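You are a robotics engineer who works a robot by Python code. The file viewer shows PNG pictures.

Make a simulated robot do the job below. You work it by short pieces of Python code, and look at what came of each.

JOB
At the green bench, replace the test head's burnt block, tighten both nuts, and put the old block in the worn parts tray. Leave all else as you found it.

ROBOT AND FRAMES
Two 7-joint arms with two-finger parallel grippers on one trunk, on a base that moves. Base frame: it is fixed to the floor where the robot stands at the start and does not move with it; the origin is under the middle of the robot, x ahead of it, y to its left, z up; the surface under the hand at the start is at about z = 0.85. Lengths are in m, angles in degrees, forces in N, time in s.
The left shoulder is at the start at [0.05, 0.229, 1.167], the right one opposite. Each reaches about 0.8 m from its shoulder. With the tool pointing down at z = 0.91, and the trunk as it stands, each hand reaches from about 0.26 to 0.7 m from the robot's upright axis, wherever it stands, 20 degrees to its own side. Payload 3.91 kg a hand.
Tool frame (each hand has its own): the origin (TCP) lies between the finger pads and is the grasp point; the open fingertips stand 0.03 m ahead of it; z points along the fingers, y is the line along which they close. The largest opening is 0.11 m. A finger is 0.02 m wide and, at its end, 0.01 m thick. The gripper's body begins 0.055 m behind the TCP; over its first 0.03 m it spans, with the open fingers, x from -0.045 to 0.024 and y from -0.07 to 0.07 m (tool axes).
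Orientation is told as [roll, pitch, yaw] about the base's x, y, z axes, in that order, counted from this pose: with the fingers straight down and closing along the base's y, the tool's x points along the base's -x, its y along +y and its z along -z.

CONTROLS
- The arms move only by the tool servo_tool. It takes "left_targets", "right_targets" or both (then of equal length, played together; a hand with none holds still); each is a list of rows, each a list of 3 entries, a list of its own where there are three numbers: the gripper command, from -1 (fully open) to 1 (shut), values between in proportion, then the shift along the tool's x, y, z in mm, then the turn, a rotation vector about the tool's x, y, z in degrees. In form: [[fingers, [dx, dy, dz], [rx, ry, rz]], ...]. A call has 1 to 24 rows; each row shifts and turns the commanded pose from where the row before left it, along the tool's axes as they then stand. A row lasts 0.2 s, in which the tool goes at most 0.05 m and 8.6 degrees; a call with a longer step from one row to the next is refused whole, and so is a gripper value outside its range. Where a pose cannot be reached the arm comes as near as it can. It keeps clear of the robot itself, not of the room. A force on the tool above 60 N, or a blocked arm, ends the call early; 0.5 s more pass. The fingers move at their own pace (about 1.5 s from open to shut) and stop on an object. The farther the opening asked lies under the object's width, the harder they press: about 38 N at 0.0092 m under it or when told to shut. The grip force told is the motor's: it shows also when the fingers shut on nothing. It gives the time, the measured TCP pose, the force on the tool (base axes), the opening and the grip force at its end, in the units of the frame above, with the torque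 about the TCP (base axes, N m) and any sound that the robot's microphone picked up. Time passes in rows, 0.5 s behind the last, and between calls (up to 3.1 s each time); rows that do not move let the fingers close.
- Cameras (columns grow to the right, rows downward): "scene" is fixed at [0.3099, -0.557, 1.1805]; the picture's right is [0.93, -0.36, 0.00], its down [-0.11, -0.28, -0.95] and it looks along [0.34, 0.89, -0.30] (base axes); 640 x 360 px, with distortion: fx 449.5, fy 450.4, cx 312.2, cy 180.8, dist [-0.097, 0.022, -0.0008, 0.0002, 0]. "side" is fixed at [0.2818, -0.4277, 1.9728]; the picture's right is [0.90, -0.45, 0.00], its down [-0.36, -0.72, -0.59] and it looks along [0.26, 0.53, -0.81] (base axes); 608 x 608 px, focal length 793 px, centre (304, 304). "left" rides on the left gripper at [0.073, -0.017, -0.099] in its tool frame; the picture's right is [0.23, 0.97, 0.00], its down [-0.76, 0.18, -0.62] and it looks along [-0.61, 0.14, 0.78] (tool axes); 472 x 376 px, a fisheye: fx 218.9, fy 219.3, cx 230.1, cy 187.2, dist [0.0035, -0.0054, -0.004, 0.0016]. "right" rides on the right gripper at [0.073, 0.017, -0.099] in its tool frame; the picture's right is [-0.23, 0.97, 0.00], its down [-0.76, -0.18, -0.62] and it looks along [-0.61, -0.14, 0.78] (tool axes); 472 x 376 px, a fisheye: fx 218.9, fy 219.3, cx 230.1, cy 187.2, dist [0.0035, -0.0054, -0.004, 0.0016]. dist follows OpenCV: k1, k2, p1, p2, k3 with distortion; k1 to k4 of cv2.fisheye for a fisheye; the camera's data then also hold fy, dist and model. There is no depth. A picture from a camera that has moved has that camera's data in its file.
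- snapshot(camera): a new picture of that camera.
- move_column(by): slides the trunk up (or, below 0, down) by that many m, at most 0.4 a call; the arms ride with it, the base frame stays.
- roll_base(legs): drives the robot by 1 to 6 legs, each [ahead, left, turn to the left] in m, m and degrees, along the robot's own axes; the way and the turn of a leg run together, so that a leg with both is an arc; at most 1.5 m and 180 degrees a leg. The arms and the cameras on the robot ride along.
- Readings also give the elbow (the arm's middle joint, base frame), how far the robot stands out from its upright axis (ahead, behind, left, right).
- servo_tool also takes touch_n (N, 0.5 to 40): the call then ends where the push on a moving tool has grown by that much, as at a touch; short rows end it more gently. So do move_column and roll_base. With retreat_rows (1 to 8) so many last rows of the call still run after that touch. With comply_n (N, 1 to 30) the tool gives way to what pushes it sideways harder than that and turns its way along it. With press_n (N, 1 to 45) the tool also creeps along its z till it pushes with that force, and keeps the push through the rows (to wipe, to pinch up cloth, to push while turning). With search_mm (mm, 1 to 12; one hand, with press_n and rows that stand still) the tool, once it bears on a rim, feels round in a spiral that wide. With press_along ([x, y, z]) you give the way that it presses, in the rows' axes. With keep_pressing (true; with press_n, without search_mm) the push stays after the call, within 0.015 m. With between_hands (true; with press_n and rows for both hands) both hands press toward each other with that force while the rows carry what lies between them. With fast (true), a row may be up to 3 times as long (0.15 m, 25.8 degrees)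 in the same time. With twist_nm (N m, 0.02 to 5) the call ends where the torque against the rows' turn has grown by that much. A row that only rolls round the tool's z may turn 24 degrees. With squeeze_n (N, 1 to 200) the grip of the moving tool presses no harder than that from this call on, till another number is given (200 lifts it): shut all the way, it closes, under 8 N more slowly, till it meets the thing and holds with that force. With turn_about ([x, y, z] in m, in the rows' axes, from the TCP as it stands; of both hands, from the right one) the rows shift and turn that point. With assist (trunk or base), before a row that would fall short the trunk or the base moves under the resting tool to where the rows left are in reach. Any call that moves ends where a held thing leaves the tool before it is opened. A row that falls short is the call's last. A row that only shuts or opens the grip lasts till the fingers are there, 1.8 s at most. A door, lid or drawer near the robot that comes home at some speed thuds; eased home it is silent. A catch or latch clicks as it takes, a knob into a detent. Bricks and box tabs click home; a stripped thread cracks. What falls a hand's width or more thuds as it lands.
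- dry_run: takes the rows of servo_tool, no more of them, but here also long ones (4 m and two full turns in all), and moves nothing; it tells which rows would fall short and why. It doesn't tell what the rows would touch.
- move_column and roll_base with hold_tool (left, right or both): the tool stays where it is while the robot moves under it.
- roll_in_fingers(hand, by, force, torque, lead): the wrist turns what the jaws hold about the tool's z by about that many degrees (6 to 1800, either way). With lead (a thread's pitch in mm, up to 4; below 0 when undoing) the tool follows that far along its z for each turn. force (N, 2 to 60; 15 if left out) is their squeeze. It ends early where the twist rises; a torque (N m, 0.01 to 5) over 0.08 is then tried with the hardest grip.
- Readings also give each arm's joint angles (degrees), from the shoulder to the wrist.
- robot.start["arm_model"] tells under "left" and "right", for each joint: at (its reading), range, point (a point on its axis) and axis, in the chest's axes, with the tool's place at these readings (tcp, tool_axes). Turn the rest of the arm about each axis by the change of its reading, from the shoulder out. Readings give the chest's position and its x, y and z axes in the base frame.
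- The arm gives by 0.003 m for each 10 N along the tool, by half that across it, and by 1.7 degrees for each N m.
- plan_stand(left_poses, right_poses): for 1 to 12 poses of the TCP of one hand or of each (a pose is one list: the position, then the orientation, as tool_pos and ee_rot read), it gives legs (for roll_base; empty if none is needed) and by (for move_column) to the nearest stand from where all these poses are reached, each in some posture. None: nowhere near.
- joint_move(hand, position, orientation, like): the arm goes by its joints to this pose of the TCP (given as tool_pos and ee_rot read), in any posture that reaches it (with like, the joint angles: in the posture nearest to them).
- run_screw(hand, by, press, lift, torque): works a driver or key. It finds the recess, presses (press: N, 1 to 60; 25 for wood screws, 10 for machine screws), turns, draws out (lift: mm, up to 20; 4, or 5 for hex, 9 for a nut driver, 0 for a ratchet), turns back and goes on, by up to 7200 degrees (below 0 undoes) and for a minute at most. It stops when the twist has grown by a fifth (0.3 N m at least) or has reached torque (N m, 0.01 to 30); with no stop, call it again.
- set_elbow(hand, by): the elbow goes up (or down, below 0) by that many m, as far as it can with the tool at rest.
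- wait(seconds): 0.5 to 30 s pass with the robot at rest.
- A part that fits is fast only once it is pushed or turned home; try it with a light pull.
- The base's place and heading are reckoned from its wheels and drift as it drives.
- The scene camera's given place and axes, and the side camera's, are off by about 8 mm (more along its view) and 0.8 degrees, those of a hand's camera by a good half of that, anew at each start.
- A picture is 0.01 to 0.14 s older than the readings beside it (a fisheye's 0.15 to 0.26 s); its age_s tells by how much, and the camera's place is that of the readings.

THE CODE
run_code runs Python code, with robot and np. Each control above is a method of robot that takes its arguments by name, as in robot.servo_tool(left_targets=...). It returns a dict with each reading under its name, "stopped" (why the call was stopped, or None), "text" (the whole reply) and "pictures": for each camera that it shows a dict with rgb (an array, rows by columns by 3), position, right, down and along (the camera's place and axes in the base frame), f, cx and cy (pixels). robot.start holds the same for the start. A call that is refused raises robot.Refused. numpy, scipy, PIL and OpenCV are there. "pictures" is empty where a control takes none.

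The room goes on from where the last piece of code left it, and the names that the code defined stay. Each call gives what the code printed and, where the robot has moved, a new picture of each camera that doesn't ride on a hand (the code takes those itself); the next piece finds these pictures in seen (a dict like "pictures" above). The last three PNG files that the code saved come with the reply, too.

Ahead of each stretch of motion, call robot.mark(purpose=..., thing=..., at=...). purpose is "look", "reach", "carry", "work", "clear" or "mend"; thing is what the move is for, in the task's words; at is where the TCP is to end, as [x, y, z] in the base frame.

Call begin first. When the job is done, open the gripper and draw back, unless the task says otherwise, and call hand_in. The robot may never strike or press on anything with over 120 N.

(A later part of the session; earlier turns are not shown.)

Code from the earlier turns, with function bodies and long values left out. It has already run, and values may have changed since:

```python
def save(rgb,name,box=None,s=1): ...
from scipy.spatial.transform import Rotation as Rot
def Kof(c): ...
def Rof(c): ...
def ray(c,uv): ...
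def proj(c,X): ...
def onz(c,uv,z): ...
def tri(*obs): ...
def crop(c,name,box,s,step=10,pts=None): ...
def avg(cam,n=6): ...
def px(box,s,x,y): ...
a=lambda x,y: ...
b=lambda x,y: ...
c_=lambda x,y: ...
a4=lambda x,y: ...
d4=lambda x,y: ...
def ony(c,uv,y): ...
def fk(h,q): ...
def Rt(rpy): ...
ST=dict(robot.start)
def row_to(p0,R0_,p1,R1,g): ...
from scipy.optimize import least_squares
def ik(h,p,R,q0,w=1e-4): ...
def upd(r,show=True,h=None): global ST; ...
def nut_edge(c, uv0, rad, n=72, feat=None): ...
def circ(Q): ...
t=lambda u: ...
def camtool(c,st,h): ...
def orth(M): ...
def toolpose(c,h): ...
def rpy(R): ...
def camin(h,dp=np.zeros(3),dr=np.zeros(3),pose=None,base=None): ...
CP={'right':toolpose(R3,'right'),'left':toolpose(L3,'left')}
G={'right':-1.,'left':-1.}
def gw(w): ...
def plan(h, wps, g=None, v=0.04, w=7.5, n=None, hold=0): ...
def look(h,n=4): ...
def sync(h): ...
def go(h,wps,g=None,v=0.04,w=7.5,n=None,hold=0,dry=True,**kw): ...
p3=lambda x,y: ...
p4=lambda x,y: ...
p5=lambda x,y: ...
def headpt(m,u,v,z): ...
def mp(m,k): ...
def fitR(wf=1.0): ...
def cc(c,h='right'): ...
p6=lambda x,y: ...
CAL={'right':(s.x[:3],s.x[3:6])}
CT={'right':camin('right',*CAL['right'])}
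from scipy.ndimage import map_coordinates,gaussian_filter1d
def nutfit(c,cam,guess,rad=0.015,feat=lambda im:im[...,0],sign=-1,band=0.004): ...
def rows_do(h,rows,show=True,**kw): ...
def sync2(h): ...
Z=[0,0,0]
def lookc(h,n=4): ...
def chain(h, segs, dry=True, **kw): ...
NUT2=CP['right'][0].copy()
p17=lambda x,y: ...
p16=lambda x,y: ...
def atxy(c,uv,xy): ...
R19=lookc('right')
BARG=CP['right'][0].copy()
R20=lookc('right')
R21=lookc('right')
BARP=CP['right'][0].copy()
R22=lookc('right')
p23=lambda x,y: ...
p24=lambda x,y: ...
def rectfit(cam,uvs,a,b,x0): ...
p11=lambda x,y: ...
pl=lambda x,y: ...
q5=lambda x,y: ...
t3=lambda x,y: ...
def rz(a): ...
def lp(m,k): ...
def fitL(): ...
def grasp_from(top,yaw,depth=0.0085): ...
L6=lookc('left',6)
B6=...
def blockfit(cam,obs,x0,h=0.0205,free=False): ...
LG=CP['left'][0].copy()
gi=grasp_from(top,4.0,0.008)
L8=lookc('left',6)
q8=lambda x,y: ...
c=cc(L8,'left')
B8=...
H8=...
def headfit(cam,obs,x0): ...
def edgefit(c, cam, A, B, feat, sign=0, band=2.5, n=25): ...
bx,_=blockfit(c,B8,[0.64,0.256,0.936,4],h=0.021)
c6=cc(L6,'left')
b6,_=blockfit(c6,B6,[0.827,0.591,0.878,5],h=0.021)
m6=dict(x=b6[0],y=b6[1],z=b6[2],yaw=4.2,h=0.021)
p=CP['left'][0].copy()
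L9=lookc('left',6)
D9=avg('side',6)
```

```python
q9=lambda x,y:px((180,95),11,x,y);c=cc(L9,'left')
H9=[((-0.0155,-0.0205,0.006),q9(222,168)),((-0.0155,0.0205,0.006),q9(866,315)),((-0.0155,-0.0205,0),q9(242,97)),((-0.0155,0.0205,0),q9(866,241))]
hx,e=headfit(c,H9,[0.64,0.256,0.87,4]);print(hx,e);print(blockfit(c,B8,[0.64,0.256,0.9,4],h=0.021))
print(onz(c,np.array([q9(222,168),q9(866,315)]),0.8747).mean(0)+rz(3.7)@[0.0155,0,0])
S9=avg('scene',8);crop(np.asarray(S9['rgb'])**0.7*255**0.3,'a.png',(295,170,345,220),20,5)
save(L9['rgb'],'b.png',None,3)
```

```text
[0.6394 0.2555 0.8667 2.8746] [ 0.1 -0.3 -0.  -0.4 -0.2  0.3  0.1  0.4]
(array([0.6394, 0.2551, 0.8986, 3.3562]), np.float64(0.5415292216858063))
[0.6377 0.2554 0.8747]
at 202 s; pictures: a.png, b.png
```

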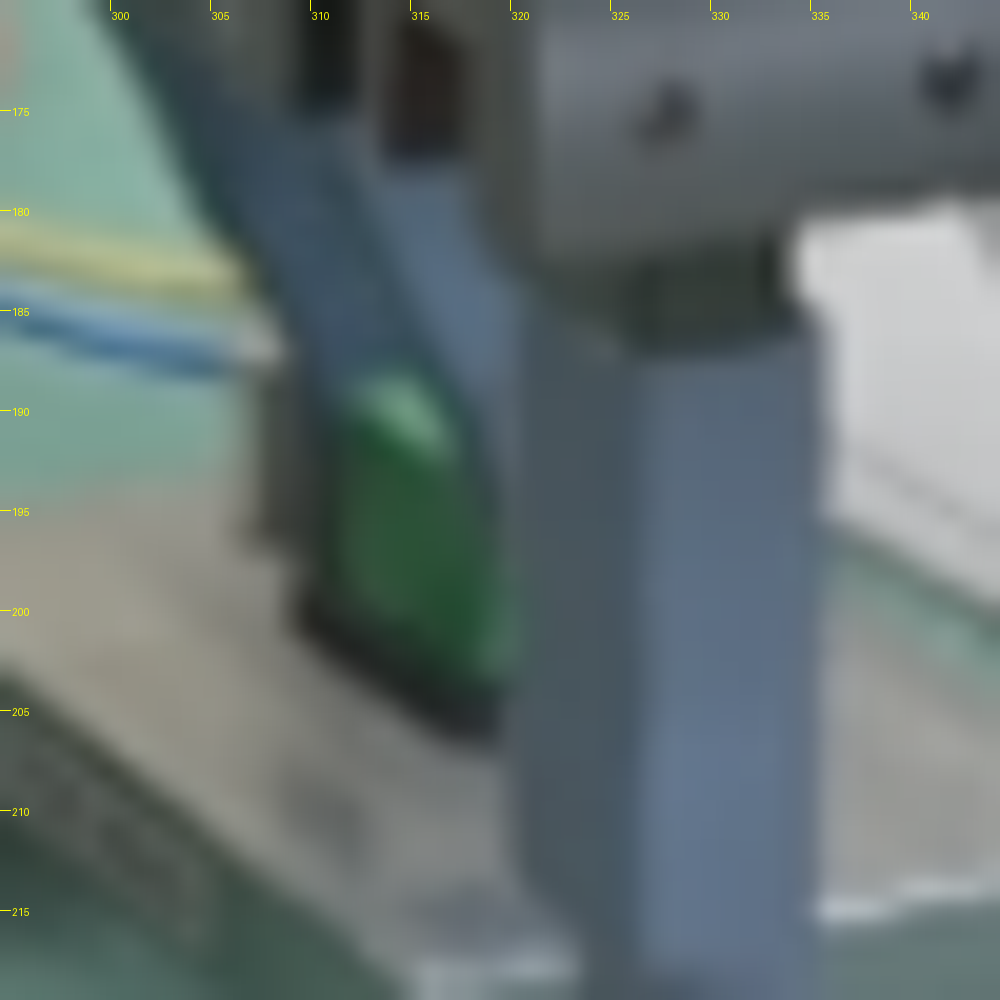

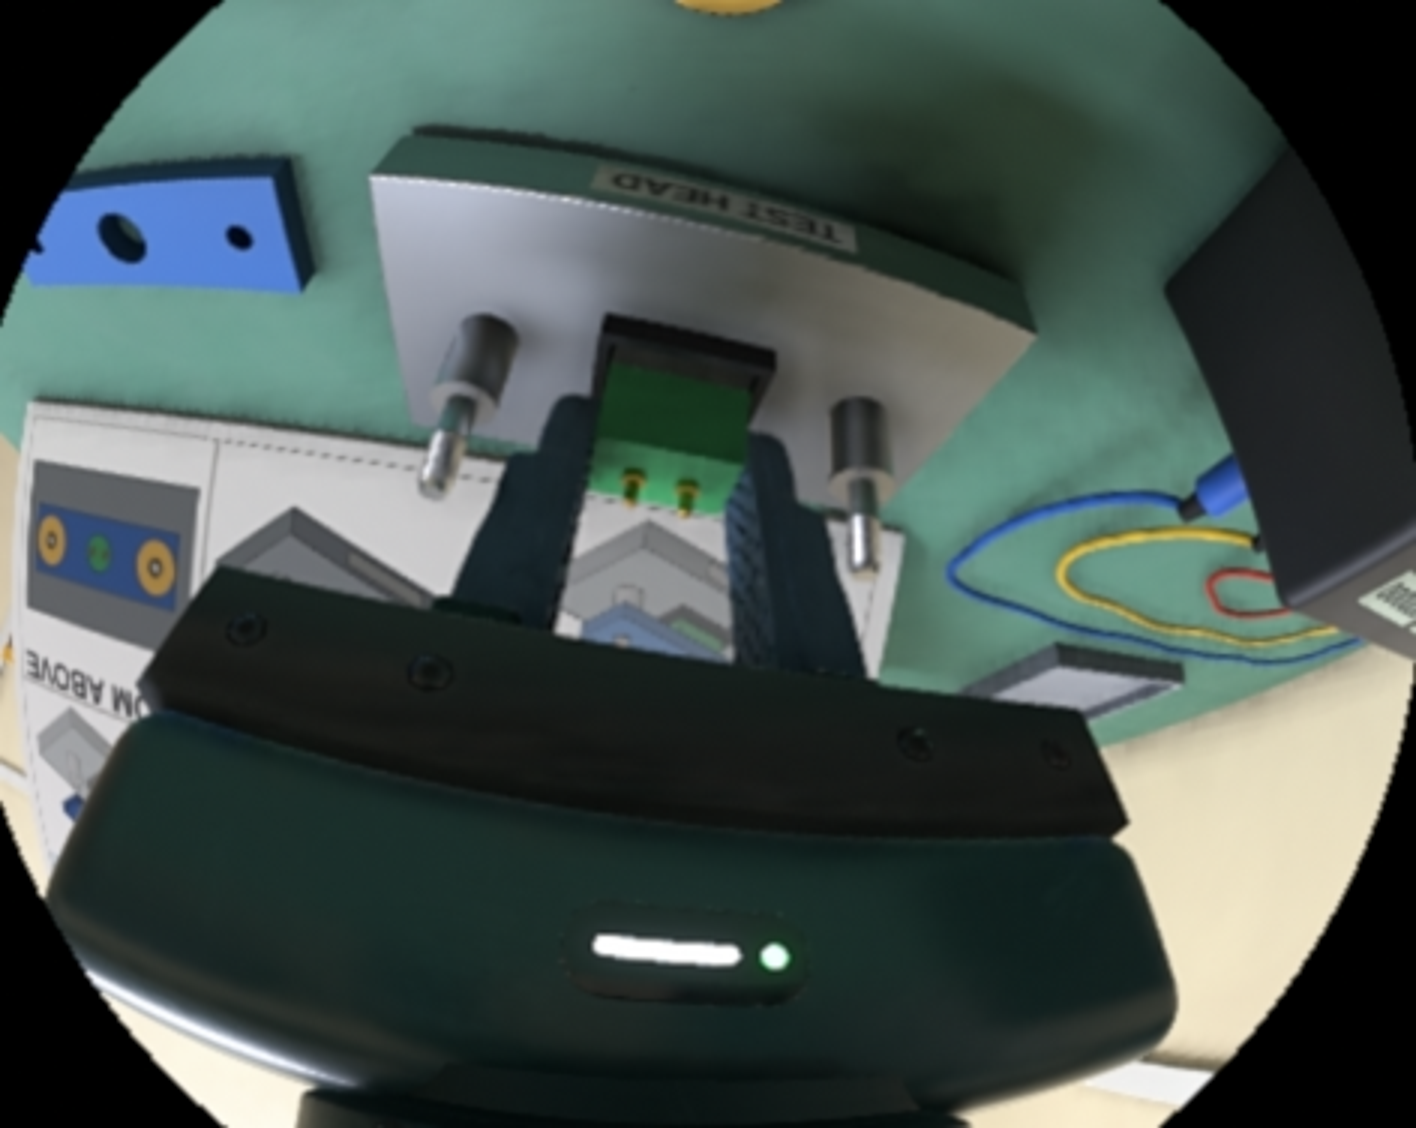

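```python
H9+=[((-0.045,-0.075,0),t3(369,176)),((-0.045,0.075,0),t3(1039,335))]
hx,e=headfit(c,H9,[0.64,0.256,0.87,4]);print(hx,e)
d=np.clip(hx[:2]-[0.6394,0.2551],-0.001,0.001)*0.7;print(d)
p=CP['left'][0].copy()
r=chain('left',[dict(wps=[(p+[d[0],d[1],-0.0015],None)],n=1),dict(wps=[(p+[d[0],d[1],-0.014],None)],n=8)],touch_n=3,dry=False)
L10=lookc('left',6);crop(np.asarray(L10['rgb'])**0.6*255**0.4,'b.png',(180,95,280,185),11)
```

```text
[0.6387 0.2556 0.8674 3.3787] [-0.  -0.2  0.4 -0.5 -0.3  0.4  0.4  0.2 -0.1 -0.1 -0.4  0. ]
[-0.0005  0.0003]
time: 203.7
left_tool_pos: [0.6288, 0.2548, 0.9086]
left_ee_rot: [-0.1, -26.0, 4.3]
left_ft_force: [0.4, 0.0, 0.1]
left_ft_torque: [0.0, 0.01, -0.03]
left_width: 0.0308
left_grasp_force: 18.4
left_joint angles: [71.4, 14.5, -86.4, 90.3, 46.4, -84.6, 81.2]
left_elbow: [0.4485, 0.5335, 1.0916]
left joints allow a turn about the tool's z of: [270.0, -140.0]
chest position: [0.112, 0.2471, 1.1879]
stops so far: 1
stopped in row 7 (left hand): the force on the tool changed by as much as was asked; the commanded pose now lies on the row's line, as far along as the tool got
synced [0.6289 0.2547 0.909 ] [  0.02 -25.89   4.41]
rows 9 cmd [0.6289 0.2547 0.909 ] [  0.  -25.9   4.4]
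at 204 s; pictures: scene, side, b.png
```

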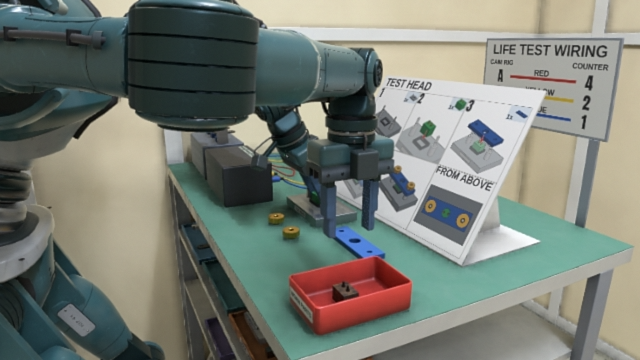

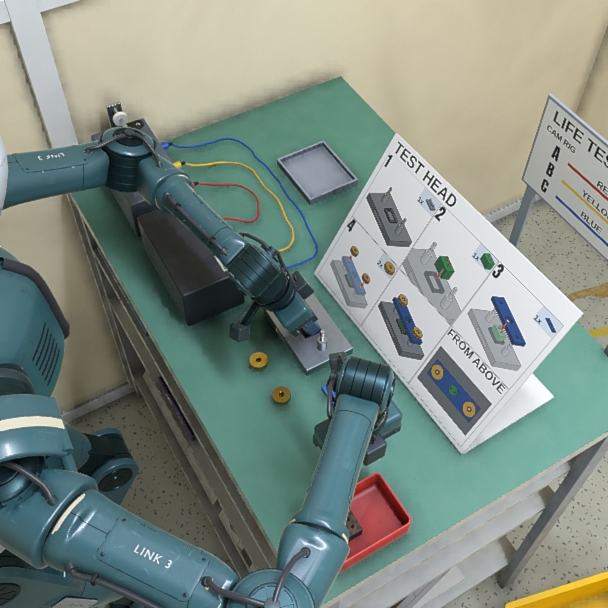

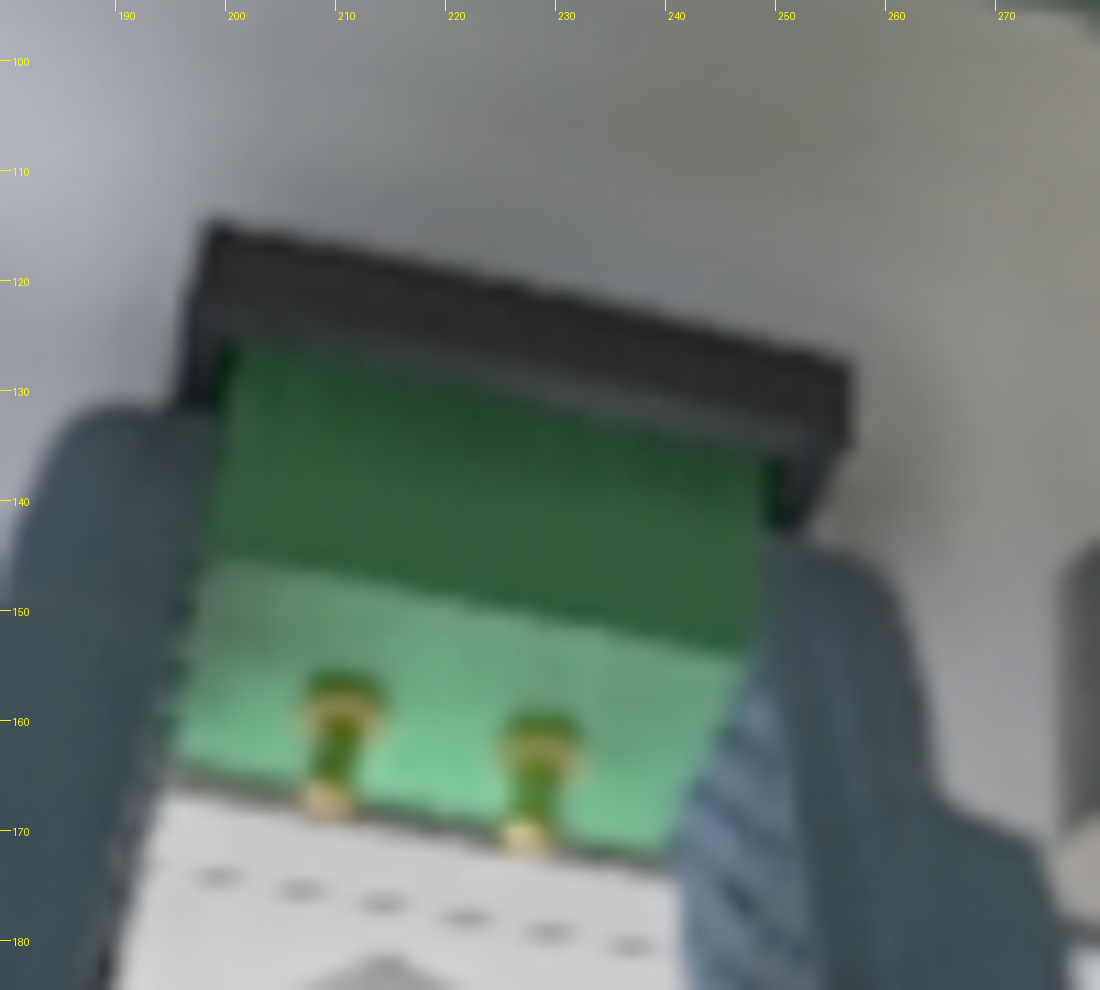

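```python
robot.mark(purpose='clear',thing='new block',at=[0.745,0.505,1.0])
rows_do('left',[[gw(0.040),Z,Z]],show=False)
L11=lookc('left',6);crop(np.asarray(L11['rgb'])**0.6*255**0.4,'a.png',(180,95,280,185),9)
p=CP['left'][0].copy()
chain('left',[dict(wps=[(p+[-0.003,0,0.02],None),(p+[-0.004,0.002,0.055],None),([0.645,0.31,0.992],None),([0.695,0.42,1.003],None),([0.745,0.505,1.0],None)],v=0.035)])
D12=avg('side',6);crop(D12,'b.png',(280,285,340,355),15)
```

```text
time: 207.2
left_tool_pos: [0.7483, 0.5056, 0.9992]
left_ee_rot: [-0.1, -26.0, 4.3]
left_ft_force: [0.9, -0.1, -0.4]
left_ft_torque: [-0.01, -0.01, -0.01]
left_width: 0.0403
left_grasp_force: 0.0
left_joint angles: [78.4, 39.6, -74.2, 77.0, 62.6, -76.2, 41.2]
left_elbow: [0.4104, 0.6588, 1.1409]
left joints allow a turn about the tool's z of: [220.0, -190.0]
chest position: [0.1121, 0.2471, 1.188]
stops so far: 1
rows 13 cmd [0.745 0.505 1.   ] [  0.  -25.9   4.4]
at 207 s; pictures: scene, side, a.png, b.png
```

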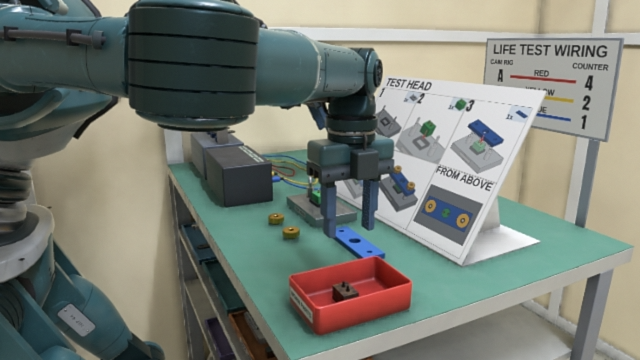

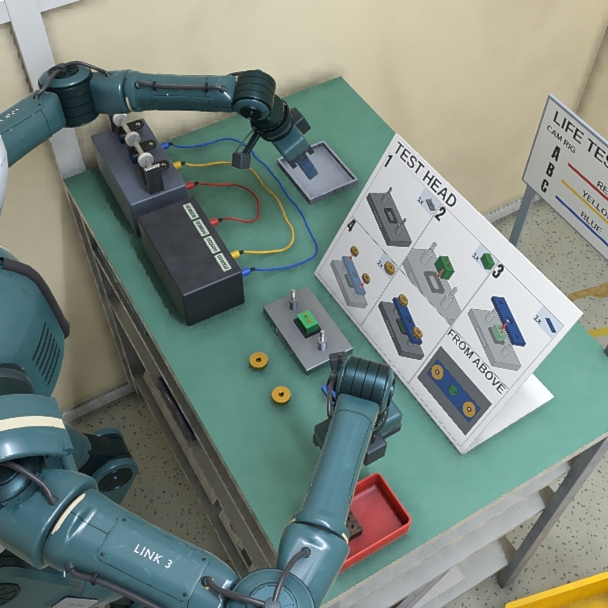

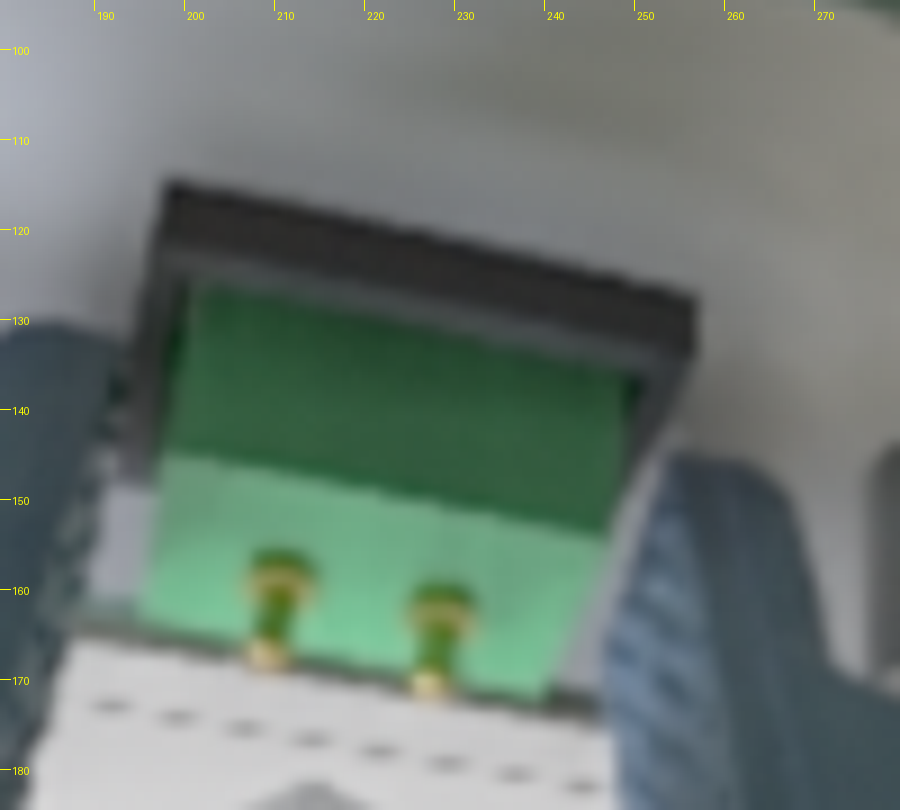

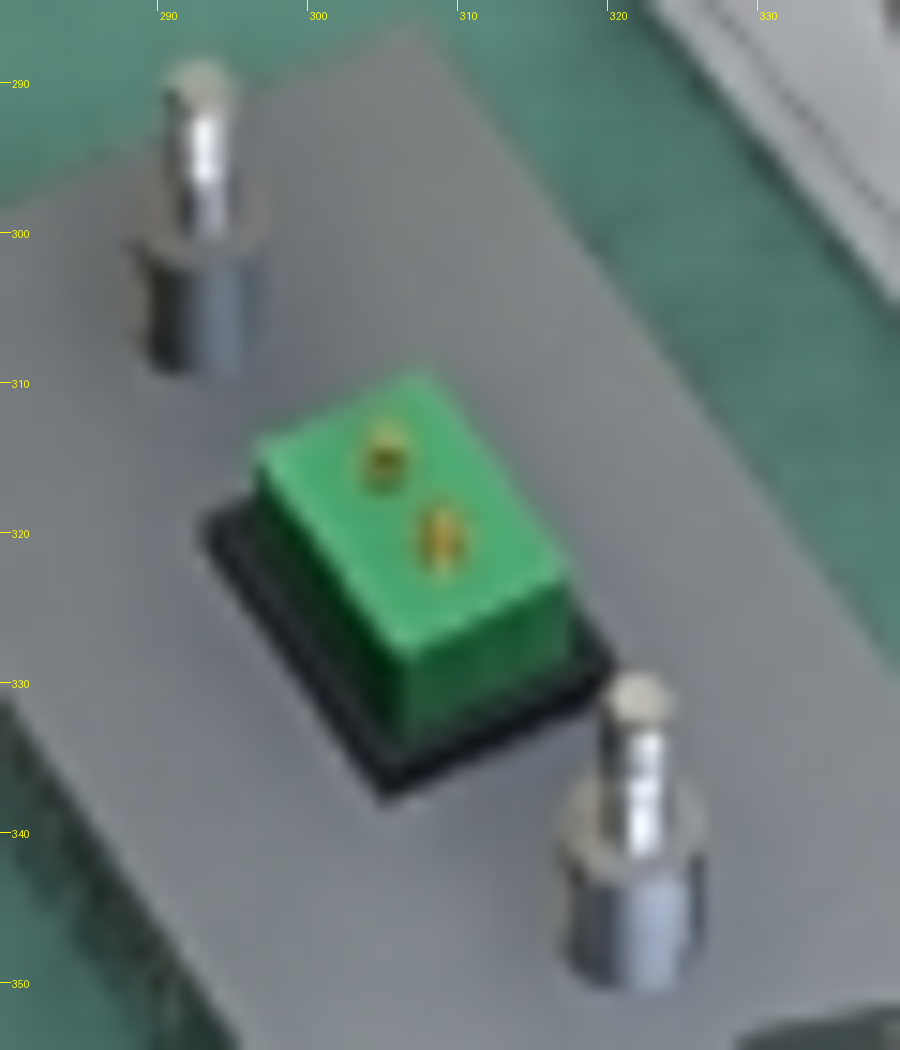

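```python
c=lookc('right',1);print(ST['right_tool_pos'],ST['right_ee_rot'],c['mpose'][0],rpy(c['mpose'][1]))
o=(np.array(ST['right_ee_rot'])+rpy(c['mpose'][1])+np.array([-0.06,0.29,-85.8]))/3
CP['right']=((c['mpose'][0]+np.array(ST['right_tool_pos'])+CP['right'][0])/3,Rt(o))
robot.mark(purpose='reach',thing='clamp bar',at=list(BARP))
chain('right',[dict(wps=[([0.625,0.068,0.932],[0,0,-86]),(BARP+[0,0,0.02],None)],v=0.03),dict(wps=[(BARP+[0,0,0.002],None)],n=2)])
R30=lookc('right');print(R30['mpose'][0],rpy(R30['mpose'][1]))
def barfit(c,z0=0.0225,full=False):
    # bar pose in the tool frame from its three holes and its edges
    cam=CT['right'];f=lambda im:im[...,2]-0.5*im[...,1]-0.3*im[...,0]
    x=np.array([0,0,z0,0,0,0.]);
    def T(x,P): return x[:3]+np.array(P)@Rot.from_rotvec(x[3:6]).as_matrix().T
    segs=[((0.02,-0.02,0),(0.064,-0.02,0)),((0.02,0.02,0),(0.064,0.02,0)),((0.0645,-0.02,0),(0.0645,0.02,0)),((-0.03,-0.02,0),(-0.06,-0.02,0))]
    for it in range(2):
        E=[edgefit(c,cam,T(x,a),T(x,b),f,band=3.5 if it==0 else 2) for a,b in segs];Cc=[]
        im=np.asarray(c['rgb'],np.float32)[...,2]
        for cx,rad in ((0,0.0105),(-0.048,0.0045)):
            pts=[]
            for th in (np.linspace(0.6,2*np.pi-0.6,40)):
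                rs=np.arange(rad-0.002,rad+0.003,0.00005);uv=proj(cam,T(x,np.c_[cx+rs*np.cos(th),rs*np.sin(th),0*rs]));v=map_coordinates(im,[uv[:,1],uv[:,0]],order=1);pts.append(uv[np.argmax(gaussian_filter1d(v,8,order=1))])
            Cc.append(np.array(pts))
        def res(x):
            R=Rot.from_rotvec(x[3:6]).as_matrix();o=(cam['position']-x[:3])@R
            def loc(uv):
                d=ray(cam,uv)@R;return o+d*(-o[2]/d[:,2])[:,None]
            L=[loc(e) for e in E];a,b=loc(Cc[0]),loc(Cc[1])
            ra=np.hypot(a[:,0],a[:,1]);rb=np.hypot(b[:,0]+0.048,b[:,1])
            return np.r_[L[0][:,1]+0.02,L[1][:,1]-0.02,L[2][:,0]-0.0645,L[3][:,1]+0.02,ra-np.median(ra),rb-np.median(rb),x[3:5]*(0.002 if full else 1)]*1000
        s=least_squares(res,x,loss='cauchy',f_scale=0.2,x_scale='jac');x=s.x
    return np.r_[x[:3]*1000,np.degrees(x[3:])].round(2),np.median(np.abs(s.fun)).round(3)
for nm,c in (('R19',R19),('R20',R20),('R21',R21),('R22',R22),('R30',R30)): print(nm,barfit(c))
crop(R30,'a.png',(140,20,320,250),5)
```

```text
[0.5732, -0.0189, 0.9575] [-0.2, 0.5, -85.6] [ 0.5748 -0.0201  0.9566] [ -0.1853   0.5215 -85.6082]
time: 209.2
right_tool_pos: [0.6341, 0.0843, 0.8832]
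right_ee_rot: [-0.1, 0.1, -86.2]
right_ft_force: [0.3, 0.7, 0.0]
right_ft_torque: [0.0, 0.01, -0.02]
right_width: 0.0514
right_grasp_force: 0.1
right_joint angles: [77.6, 31.9, -92.1, 80.8, -99.0, 79.7, -44.1]
right_elbow: [0.4312, -0.1283, 1.128]
right joints allow a turn about the tool's z of: [220.0, -120.0]
chest position: [0.1121, 0.2471, 1.188]
stops so far: 1
rows 8 cmd [0.635  0.085  0.8825] [  0.   0. -86.]
[0.6344 0.0847 0.8821] [  0.0745   0.2616 -85.991 ]
R19 (array([ 0.43,  0.24, 20.37, -0.  , -0.  , -0.2 ]), np.float64(0.119))
R20 (array([ 0.09,  0.19, 20.73, -0.  , -0.  , -0.17]), np.float64(0.094))
R21 (array([-0.22,  0.09, 21.05,  0.  ,  0.  , -0.19]), np.float64(0.054))
R22 (array([-0.16,  0.14, 20.97,  0.  , -0.  , -0.21]), np.float64(0.052))
R30 (array([-0.01,  0.45, 25.34, -0.  , -0.  , -0.39]), np.float64(0.075))
at 209 s; pictures: scene, side, a.png
```

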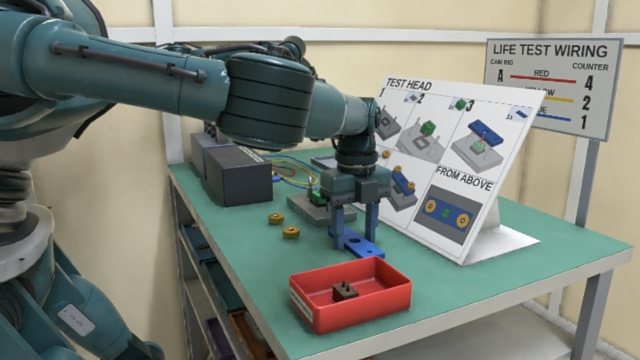

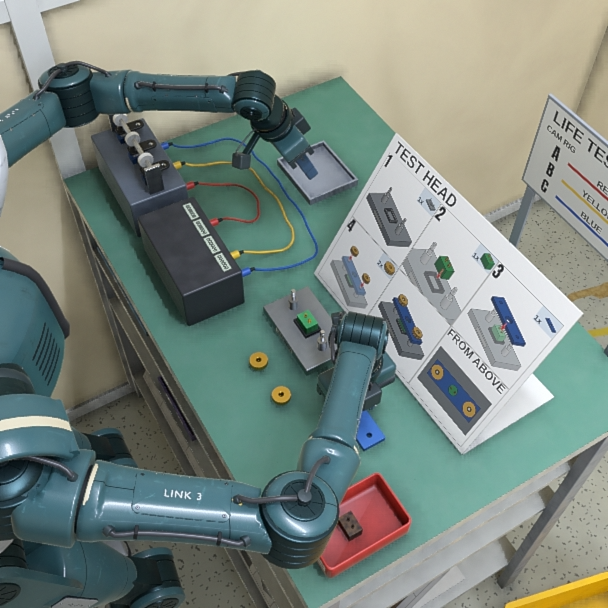

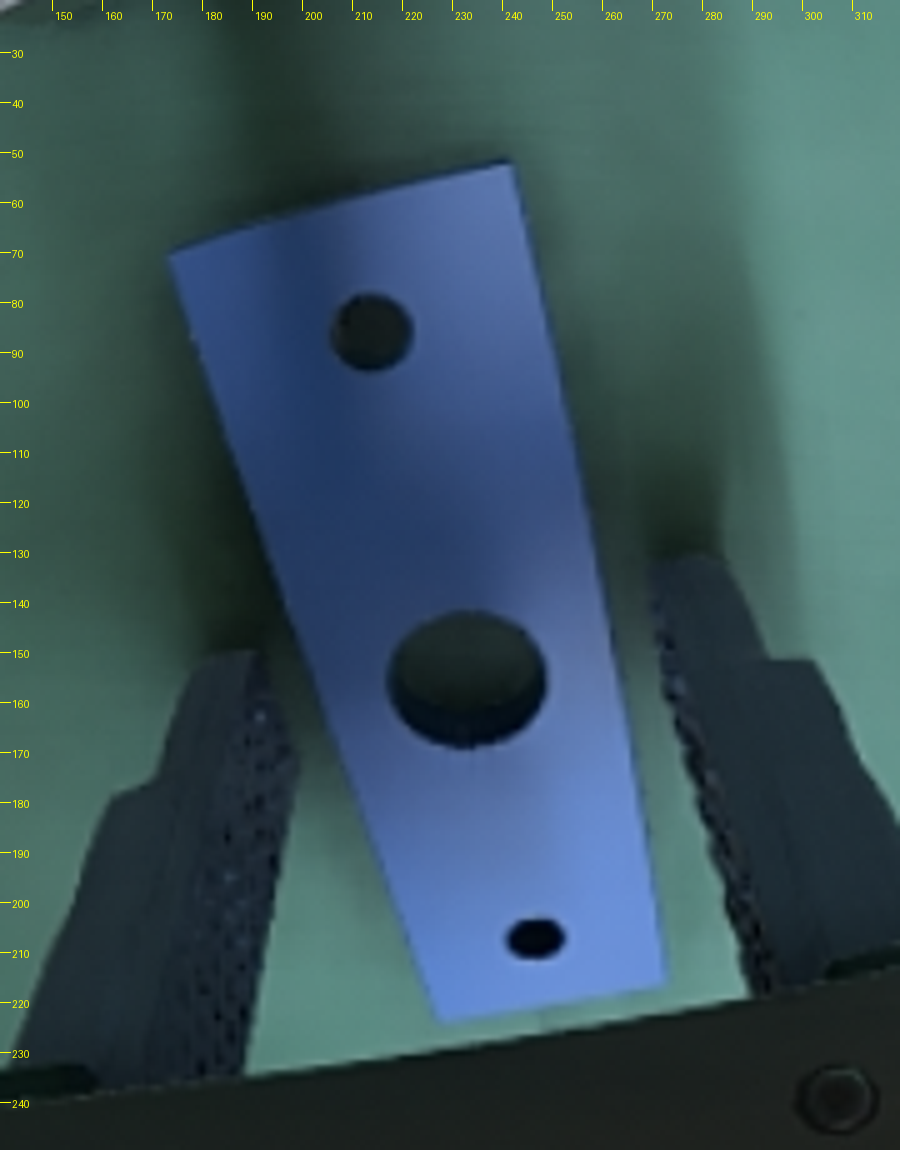

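```python
rows_do('right',[[G['right'],[0,0.3,3.0],Z]],show=False)
rows_do('right',[[1,Z,Z],[1,Z,Z]],squeeze_n=20)
assert 0.037<ST['right_width']<0.041
R31=lookc('right');print(barfit(R31),barfit(R31,full=True),barfit(R19,full=True))
robot.mark(purpose='carry',thing='clamp bar onto the studs',at=list(BARG))
p=CP['right'][0].copy()
chain('right',[dict(wps=[(p+[0,0.001,0.03],None),([0.636,0.115,0.957],None),([0.639,0.225,0.964],None),(BARG+[0,0,0.031],None)],v=0.03)])
R32=lookc('right');print(barfit(R32),barfit(R32,full=True),R32['mpose'][0],rpy(R32['mpose'][1]),R20['mpose'][0],rpy(R20['mpose'][1]))
crop(R32,'a.png',(140,20,320,250),5)
S32=avg('scene',8);crop(S32,'b.png',(280,150,365,235),12)
```

```text
time: 210.8
right_tool_pos: [0.6349, 0.0839, 0.8803]
right_ee_rot: [0.0, 0.2, -86.2]
right_ft_force: [-0.7, -0.5, 0.1]
right_mean force: [0.07, -0.25, -0.05]
right_ft_torque: [0.02, 0.0, -0.02]
right_width: 0.0394
right_grasp_force: 18.9
right_joint angles: [77.4, 31.8, -92.2, 80.7, -99.2, 79.4, -44.1]
right_elbow: [0.4284, -0.1272, 1.1274]
right joints allow a turn about the tool's z of: [220.0, -120.0]
chest position: [0.112, 0.2471, 1.188]
stops so far: 1
(array([-0.35,  0.15, 19.72,  0.  , -0.  , -0.34]), np.float64(0.075)) (array([-0.41,  0.15, 20.1 ,  0.93, -0.49, -0.4 ]), np.float64(0.057)) (array([ 0.48,  0.22, 20.25, -1.18,  0.03, -0.2 ]), np.float64(0.101))
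time: 213.3
right_tool_pos: [0.6378, 0.256, 0.9528]
right_ee_rot: [0.0, 0.1, -86.2]
right_ft_force: [-0.1, 0.3, -0.5]
right_ft_torque: [-0.01, -0.01, -0.01]
right_width: 0.0393
right_grasp_force: 18.5
right_joint angles: [84.1, 5.9, -89.1, 65.8, -95.4, 87.6, -34.0]
right_elbow: [0.4702, 0.004, 1.155]
right joints allow a turn about the tool's z of: [210.0, -130.0]
chest position: [0.1121, 0.247, 1.188]
stops so far: 1
rows 10 cmd [0.6398 0.2559 0.9532] [  0.   0. -86.]
(array([ 0.07,  0.27, 19.28, -0.  , -0.  , -0.36]), np.float64(0.125)) (array([ 0.02,  0.17, 19.79, -0.38, -0.71, -0.48]), np.float64(0.089)) [0.6394 0.2547 0.9523] [  0.0493   0.2287 -86.0703] [0.6396 0.2571 0.952 ] [ -0.2064  -0.2219 -85.9971]
at 213 s; pictures: scene, side, a.png, b.png
```

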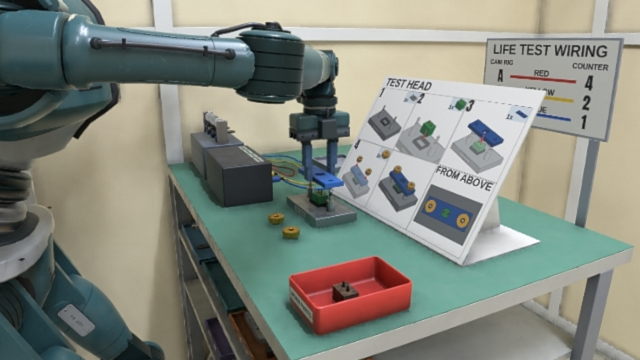

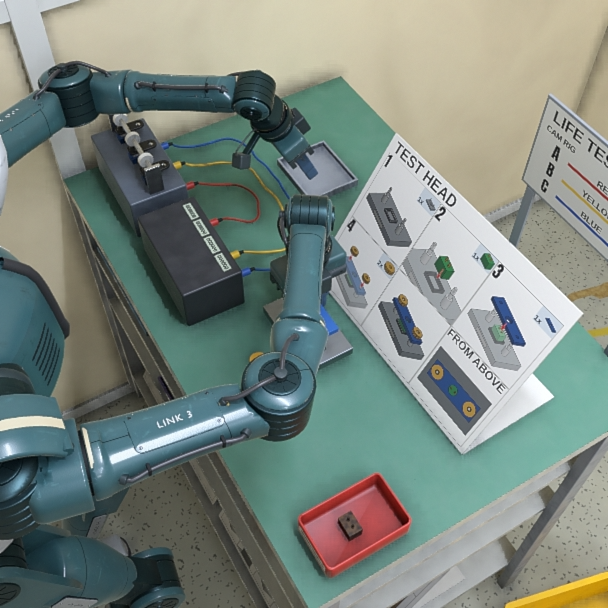

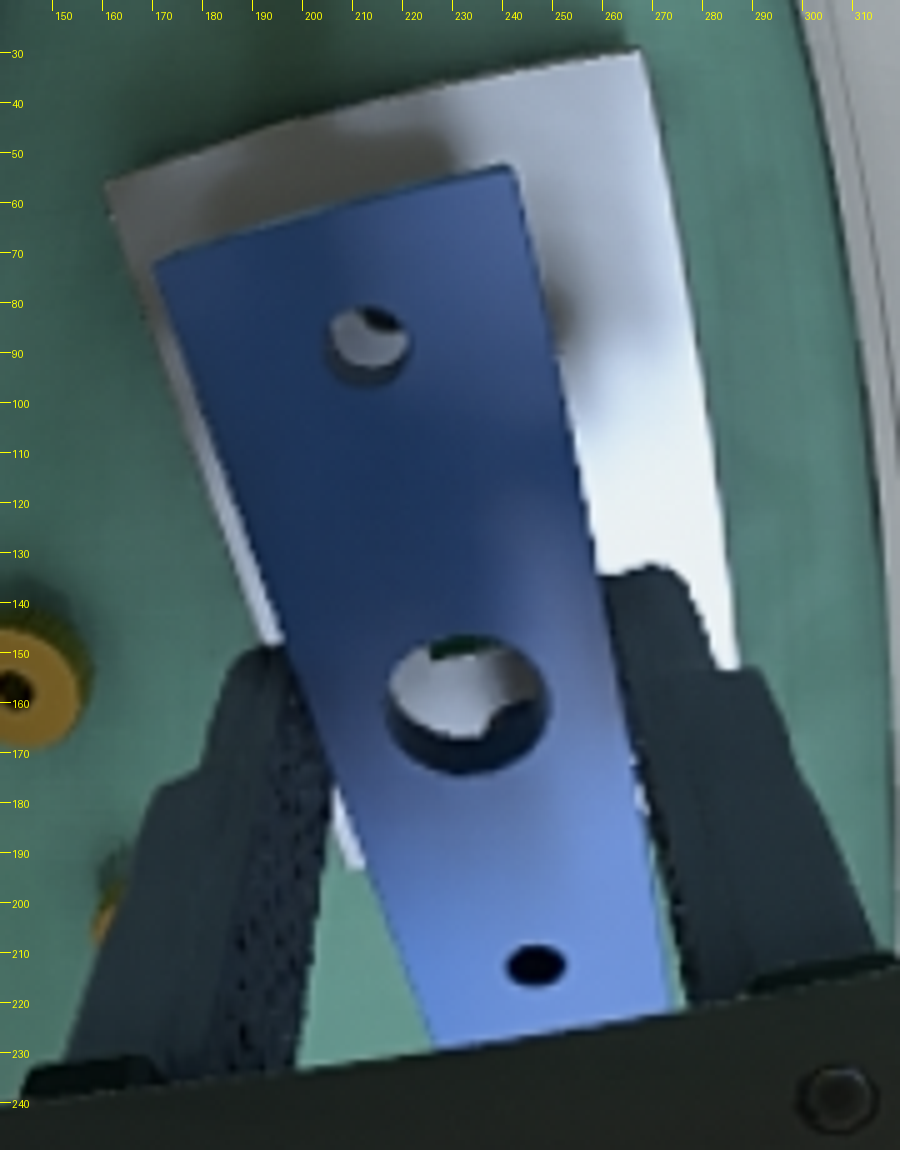

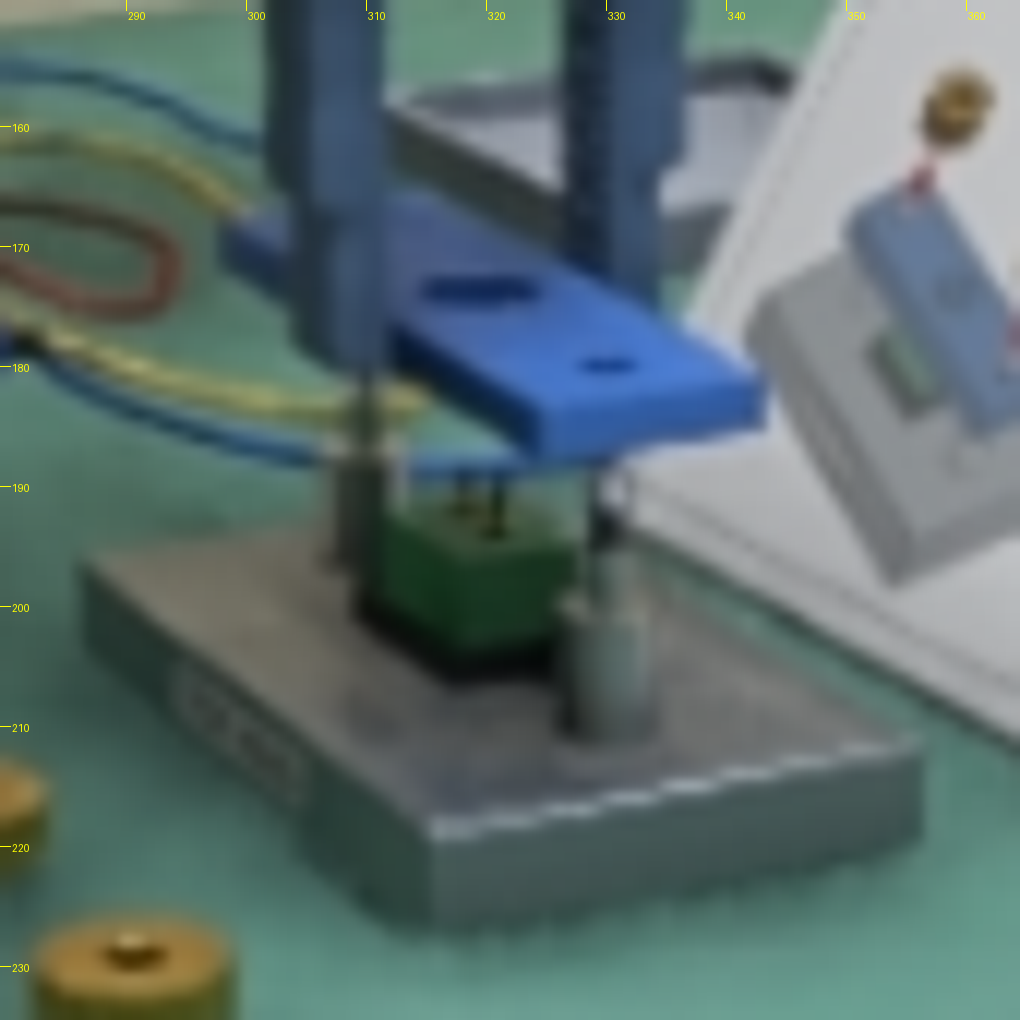

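```python
def basefit(c,o,segs=None,z0=0.869):
    # head pose (x,y,z,yaw) with the tool's orientation o taken as known
    cam=camin('right',*CAL['right'],(c['pose'][0],Rt(o)));x=np.array([0.64,0.256,z0,3.9])
    segs=segs or [((-0.045,0.075),(0.045,0.075)),((-0.045,0.075),(-0.045,0.0)),((0.045,0.075),(0.045,0.0))]
    T=lambda x,P:x[:3]+rz(x[3])@np.r_[P,0]
    for it in range(2):
        E=[edgefit(c,cam,T(x,a),T(x,b),lambda im:im[...,0],band=4 if it==0 else 2) for a,b in segs]
        def res(x):
            o=[]
            for e,(a,b) in zip(E,segs):
                L=(onz(cam,e,x[2])-x[:3])@rz(x[3]);k=0 if a[0]==b[0] else 1;o+=list(L[:,k]-a[k])
            return np.array(o)*1000
        s=least_squares(res,x,loss='cauchy',f_scale=0.3,x_scale='jac');x=s.x
    st=[Rt(o).T@(x[:3]+rz(x[3])@[0,v,0.046]-c['pose'][0])*1000 for v in (0.048,-0.048)]
    return x,np.median(np.abs(s.fun)).round(2),np.round(st,2)
for nm,c,o in (('R19',R19,[-0.2,-0.25,-85.9]),('R20',R20,[-0.2,-0.25,-85.95]),('R32',R32,[0.03,0.17,-86.12])): print(nm,*basefit(c,o),sep='\n')
```

```text
R19
[0.639  0.2556 0.8669 4.0456]
0.14
[[ 47.77  -0.76   9.1 ]
 [-48.23  -0.85   9.52]]
R20
[0.6388 0.2558 0.8685 4.0742]
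0.16
[[ 48.1   -0.93  38.47]
 [-47.9   -0.89  38.89]]
R32
[0.6411 0.2567 0.8665 3.9264]
0.11
[[ 48.54   1.28  40.8 ]
 [-47.46   1.36  40.51]]
at 213 s; pictures: none, as the robot has not moved
```

```python
p=CP['right'][0]+CP['right'][1]@np.array([0.0004,0.0010,0]);O=[0,0,-86.2]
r=chain('right',[dict(wps=[(p+[0,0,-0.004],O)],n=1),dict(wps=[([p[0],p[1],0.914],None)],n=12)],touch_n=4,dry=False)
R33=lookc('right');print(barfit(R33),barfit(R33,full=True),basefit(R33,[0.03,0.17,-86.3]))
crop(R33,'a.png',(140,20,320,250),5)
S33=avg('scene',8);crop(S33,'b.png',(275,140,370,245),10)
```

```text
time: 216.3
right_tool_pos: [0.6393, 0.2547, 0.9228]
right_ee_rot: [0.0, 0.2, -86.2]
right_ft_force: [-0.4, 0.2, -0.3]
right_ft_torque: [0.01, -0.02, 0.01]
right_width: 0.0393
right_grasp_force: 18.2
right_joint angles: [81.3, 5.4, -90.6, 64.3, -97.1, 84.7, -34.7]
right_elbow: [0.4672, 0.0075, 1.1429]
right joints allow a turn about the tool's z of: [210.0, -130.0]
chest position: [0.112, 0.2471, 1.188]
stops so far: 1
stopped in row 13 (right hand): the force on the tool changed by as much as was asked; the commanded pose now lies on the row's line, as far along as the tool got
synced [0.6394 0.2549 0.9225] [  0.26   0.18 -86.04]
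rows 13 cmd [0.6394 0.2549 0.9225] [  0.3   0.2 -86. ]
(array([ 0.03,  0.2 , 19.64, -0.  , -0.  , -0.29]), np.float64(0.153)) (array([ 0.14,  0.27, 19.56,  0.28, -1.8 , -0.73]), np.float64(0.15)) (array([0.6391, 0.2551, 0.8682, 3.7499]), np.float64(0.13), array([[ 48.19,  -0.3 ,   8.46],
       [-47.81,  -0.22,   8.17]]))
at 216 s; pictures: scene, side, a.png, b.png
```

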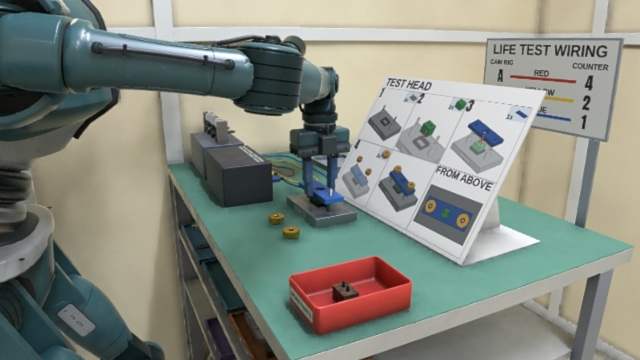

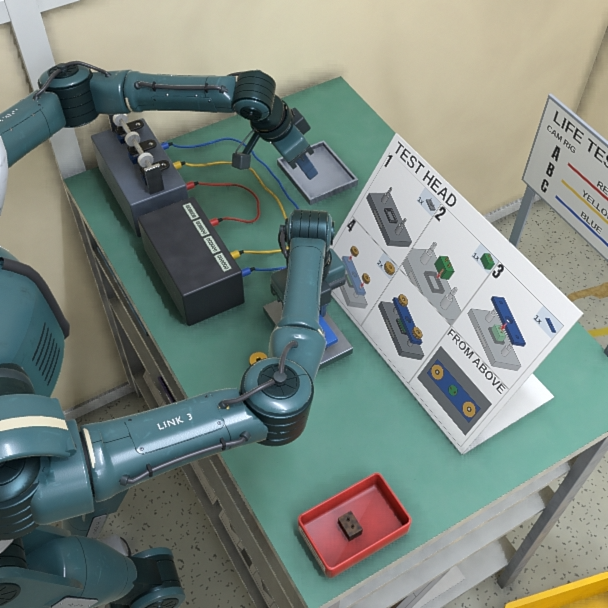

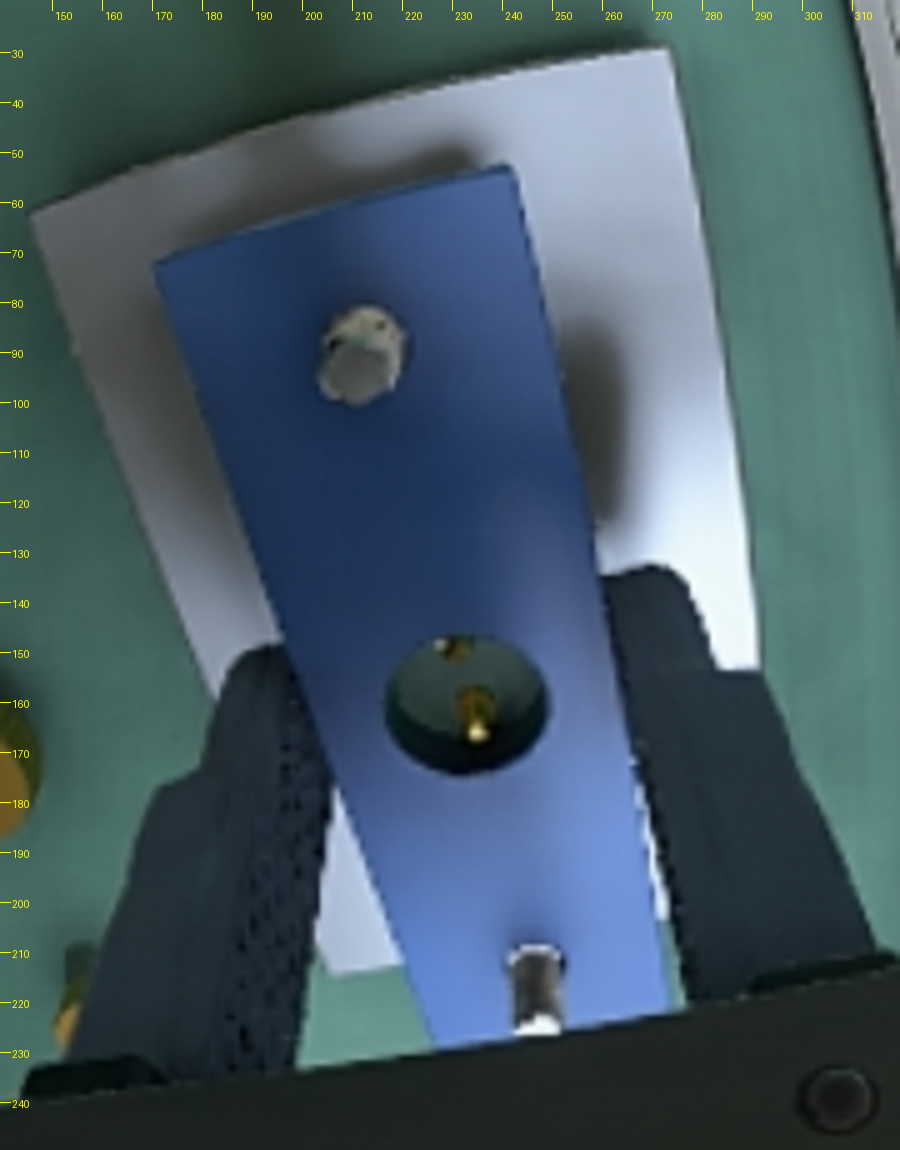

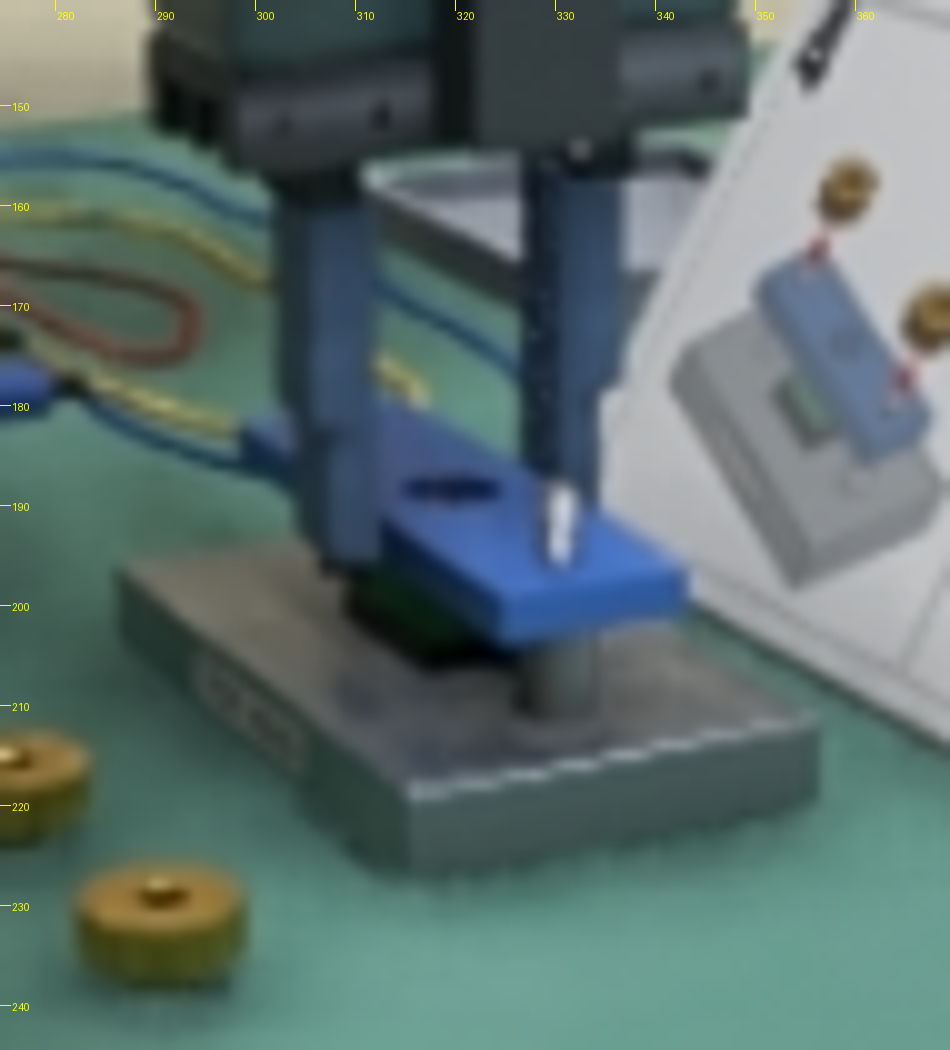

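```python
CP['right']=(np.array([0.6397,0.2553,0.9218]),Rt([0.1,0.18,-86.15]))
robot.mark(purpose='clear',thing='clamp bar',at=[0.6397,0.2553,0.945])
rows_do('right',[[gw(0.05),Z,Z]],show=False)
robot.mark(purpose='reach',thing='far nut',at=list(NUT2))
p=CP['right'][0].copy()
chain('right',[dict(wps=[(p+[0,0,0.018],None),([0.61,0.25,0.953],[0,0,-68]),([0.555,0.238,0.935],[0,0,-38]),([0.54,0.235,0.903],[0,0,-30])],v=0.025,g=lambda t:gw(0.05) if t<0.35 else gw(0.042))])
R34=lookc('right');print(nutfit(R34,CT['right'],[0,0,0.0395]),nutfit(R34,cc(R34),[0.54,0.235,0.8636]),R34['mpose'][0],rpy(R34['mpose'][1]))
save(R34['rgb'],'a.png',None,2.5)
```

```text
time: 219.6
right_tool_pos: [0.5388, 0.2355, 0.9046]
right_ee_rot: [-0.3, 0.0, -29.7]
right_ft_force: [-0.8, 0.2, 0.3]
right_ft_torque: [0.03, -0.02, -0.01]
right_width: 0.0425
right_grasp_force: 0.1
right_joint angles: [80.1, 16.5, -95.1, 93.9, -100.0, 82.9, -72.0]
right_elbow: [0.4572, -0.0536, 1.1351]
right joints allow a turn about the tool's z of: [260.0, -100.0]
chest position: [0.112, 0.2471, 1.188]
stops so far: 1
rows 11 cmd [0.54  0.235 0.903] [  0.   0. -30.]
(array([-0.0007, -0.0016,  0.0395]), np.float64(0.01512981548557473), np.float64(0.00012875580668288058)) (array([0.5397, 0.2333, 0.8636]), np.float64(0.015123635770720092), np.float64(0.00012104857891159001)) [0.5402 0.2364 0.9033] [ -0.1257  -0.0396 -29.6163]
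at 220 s; pictures: scene, side, a.png
```

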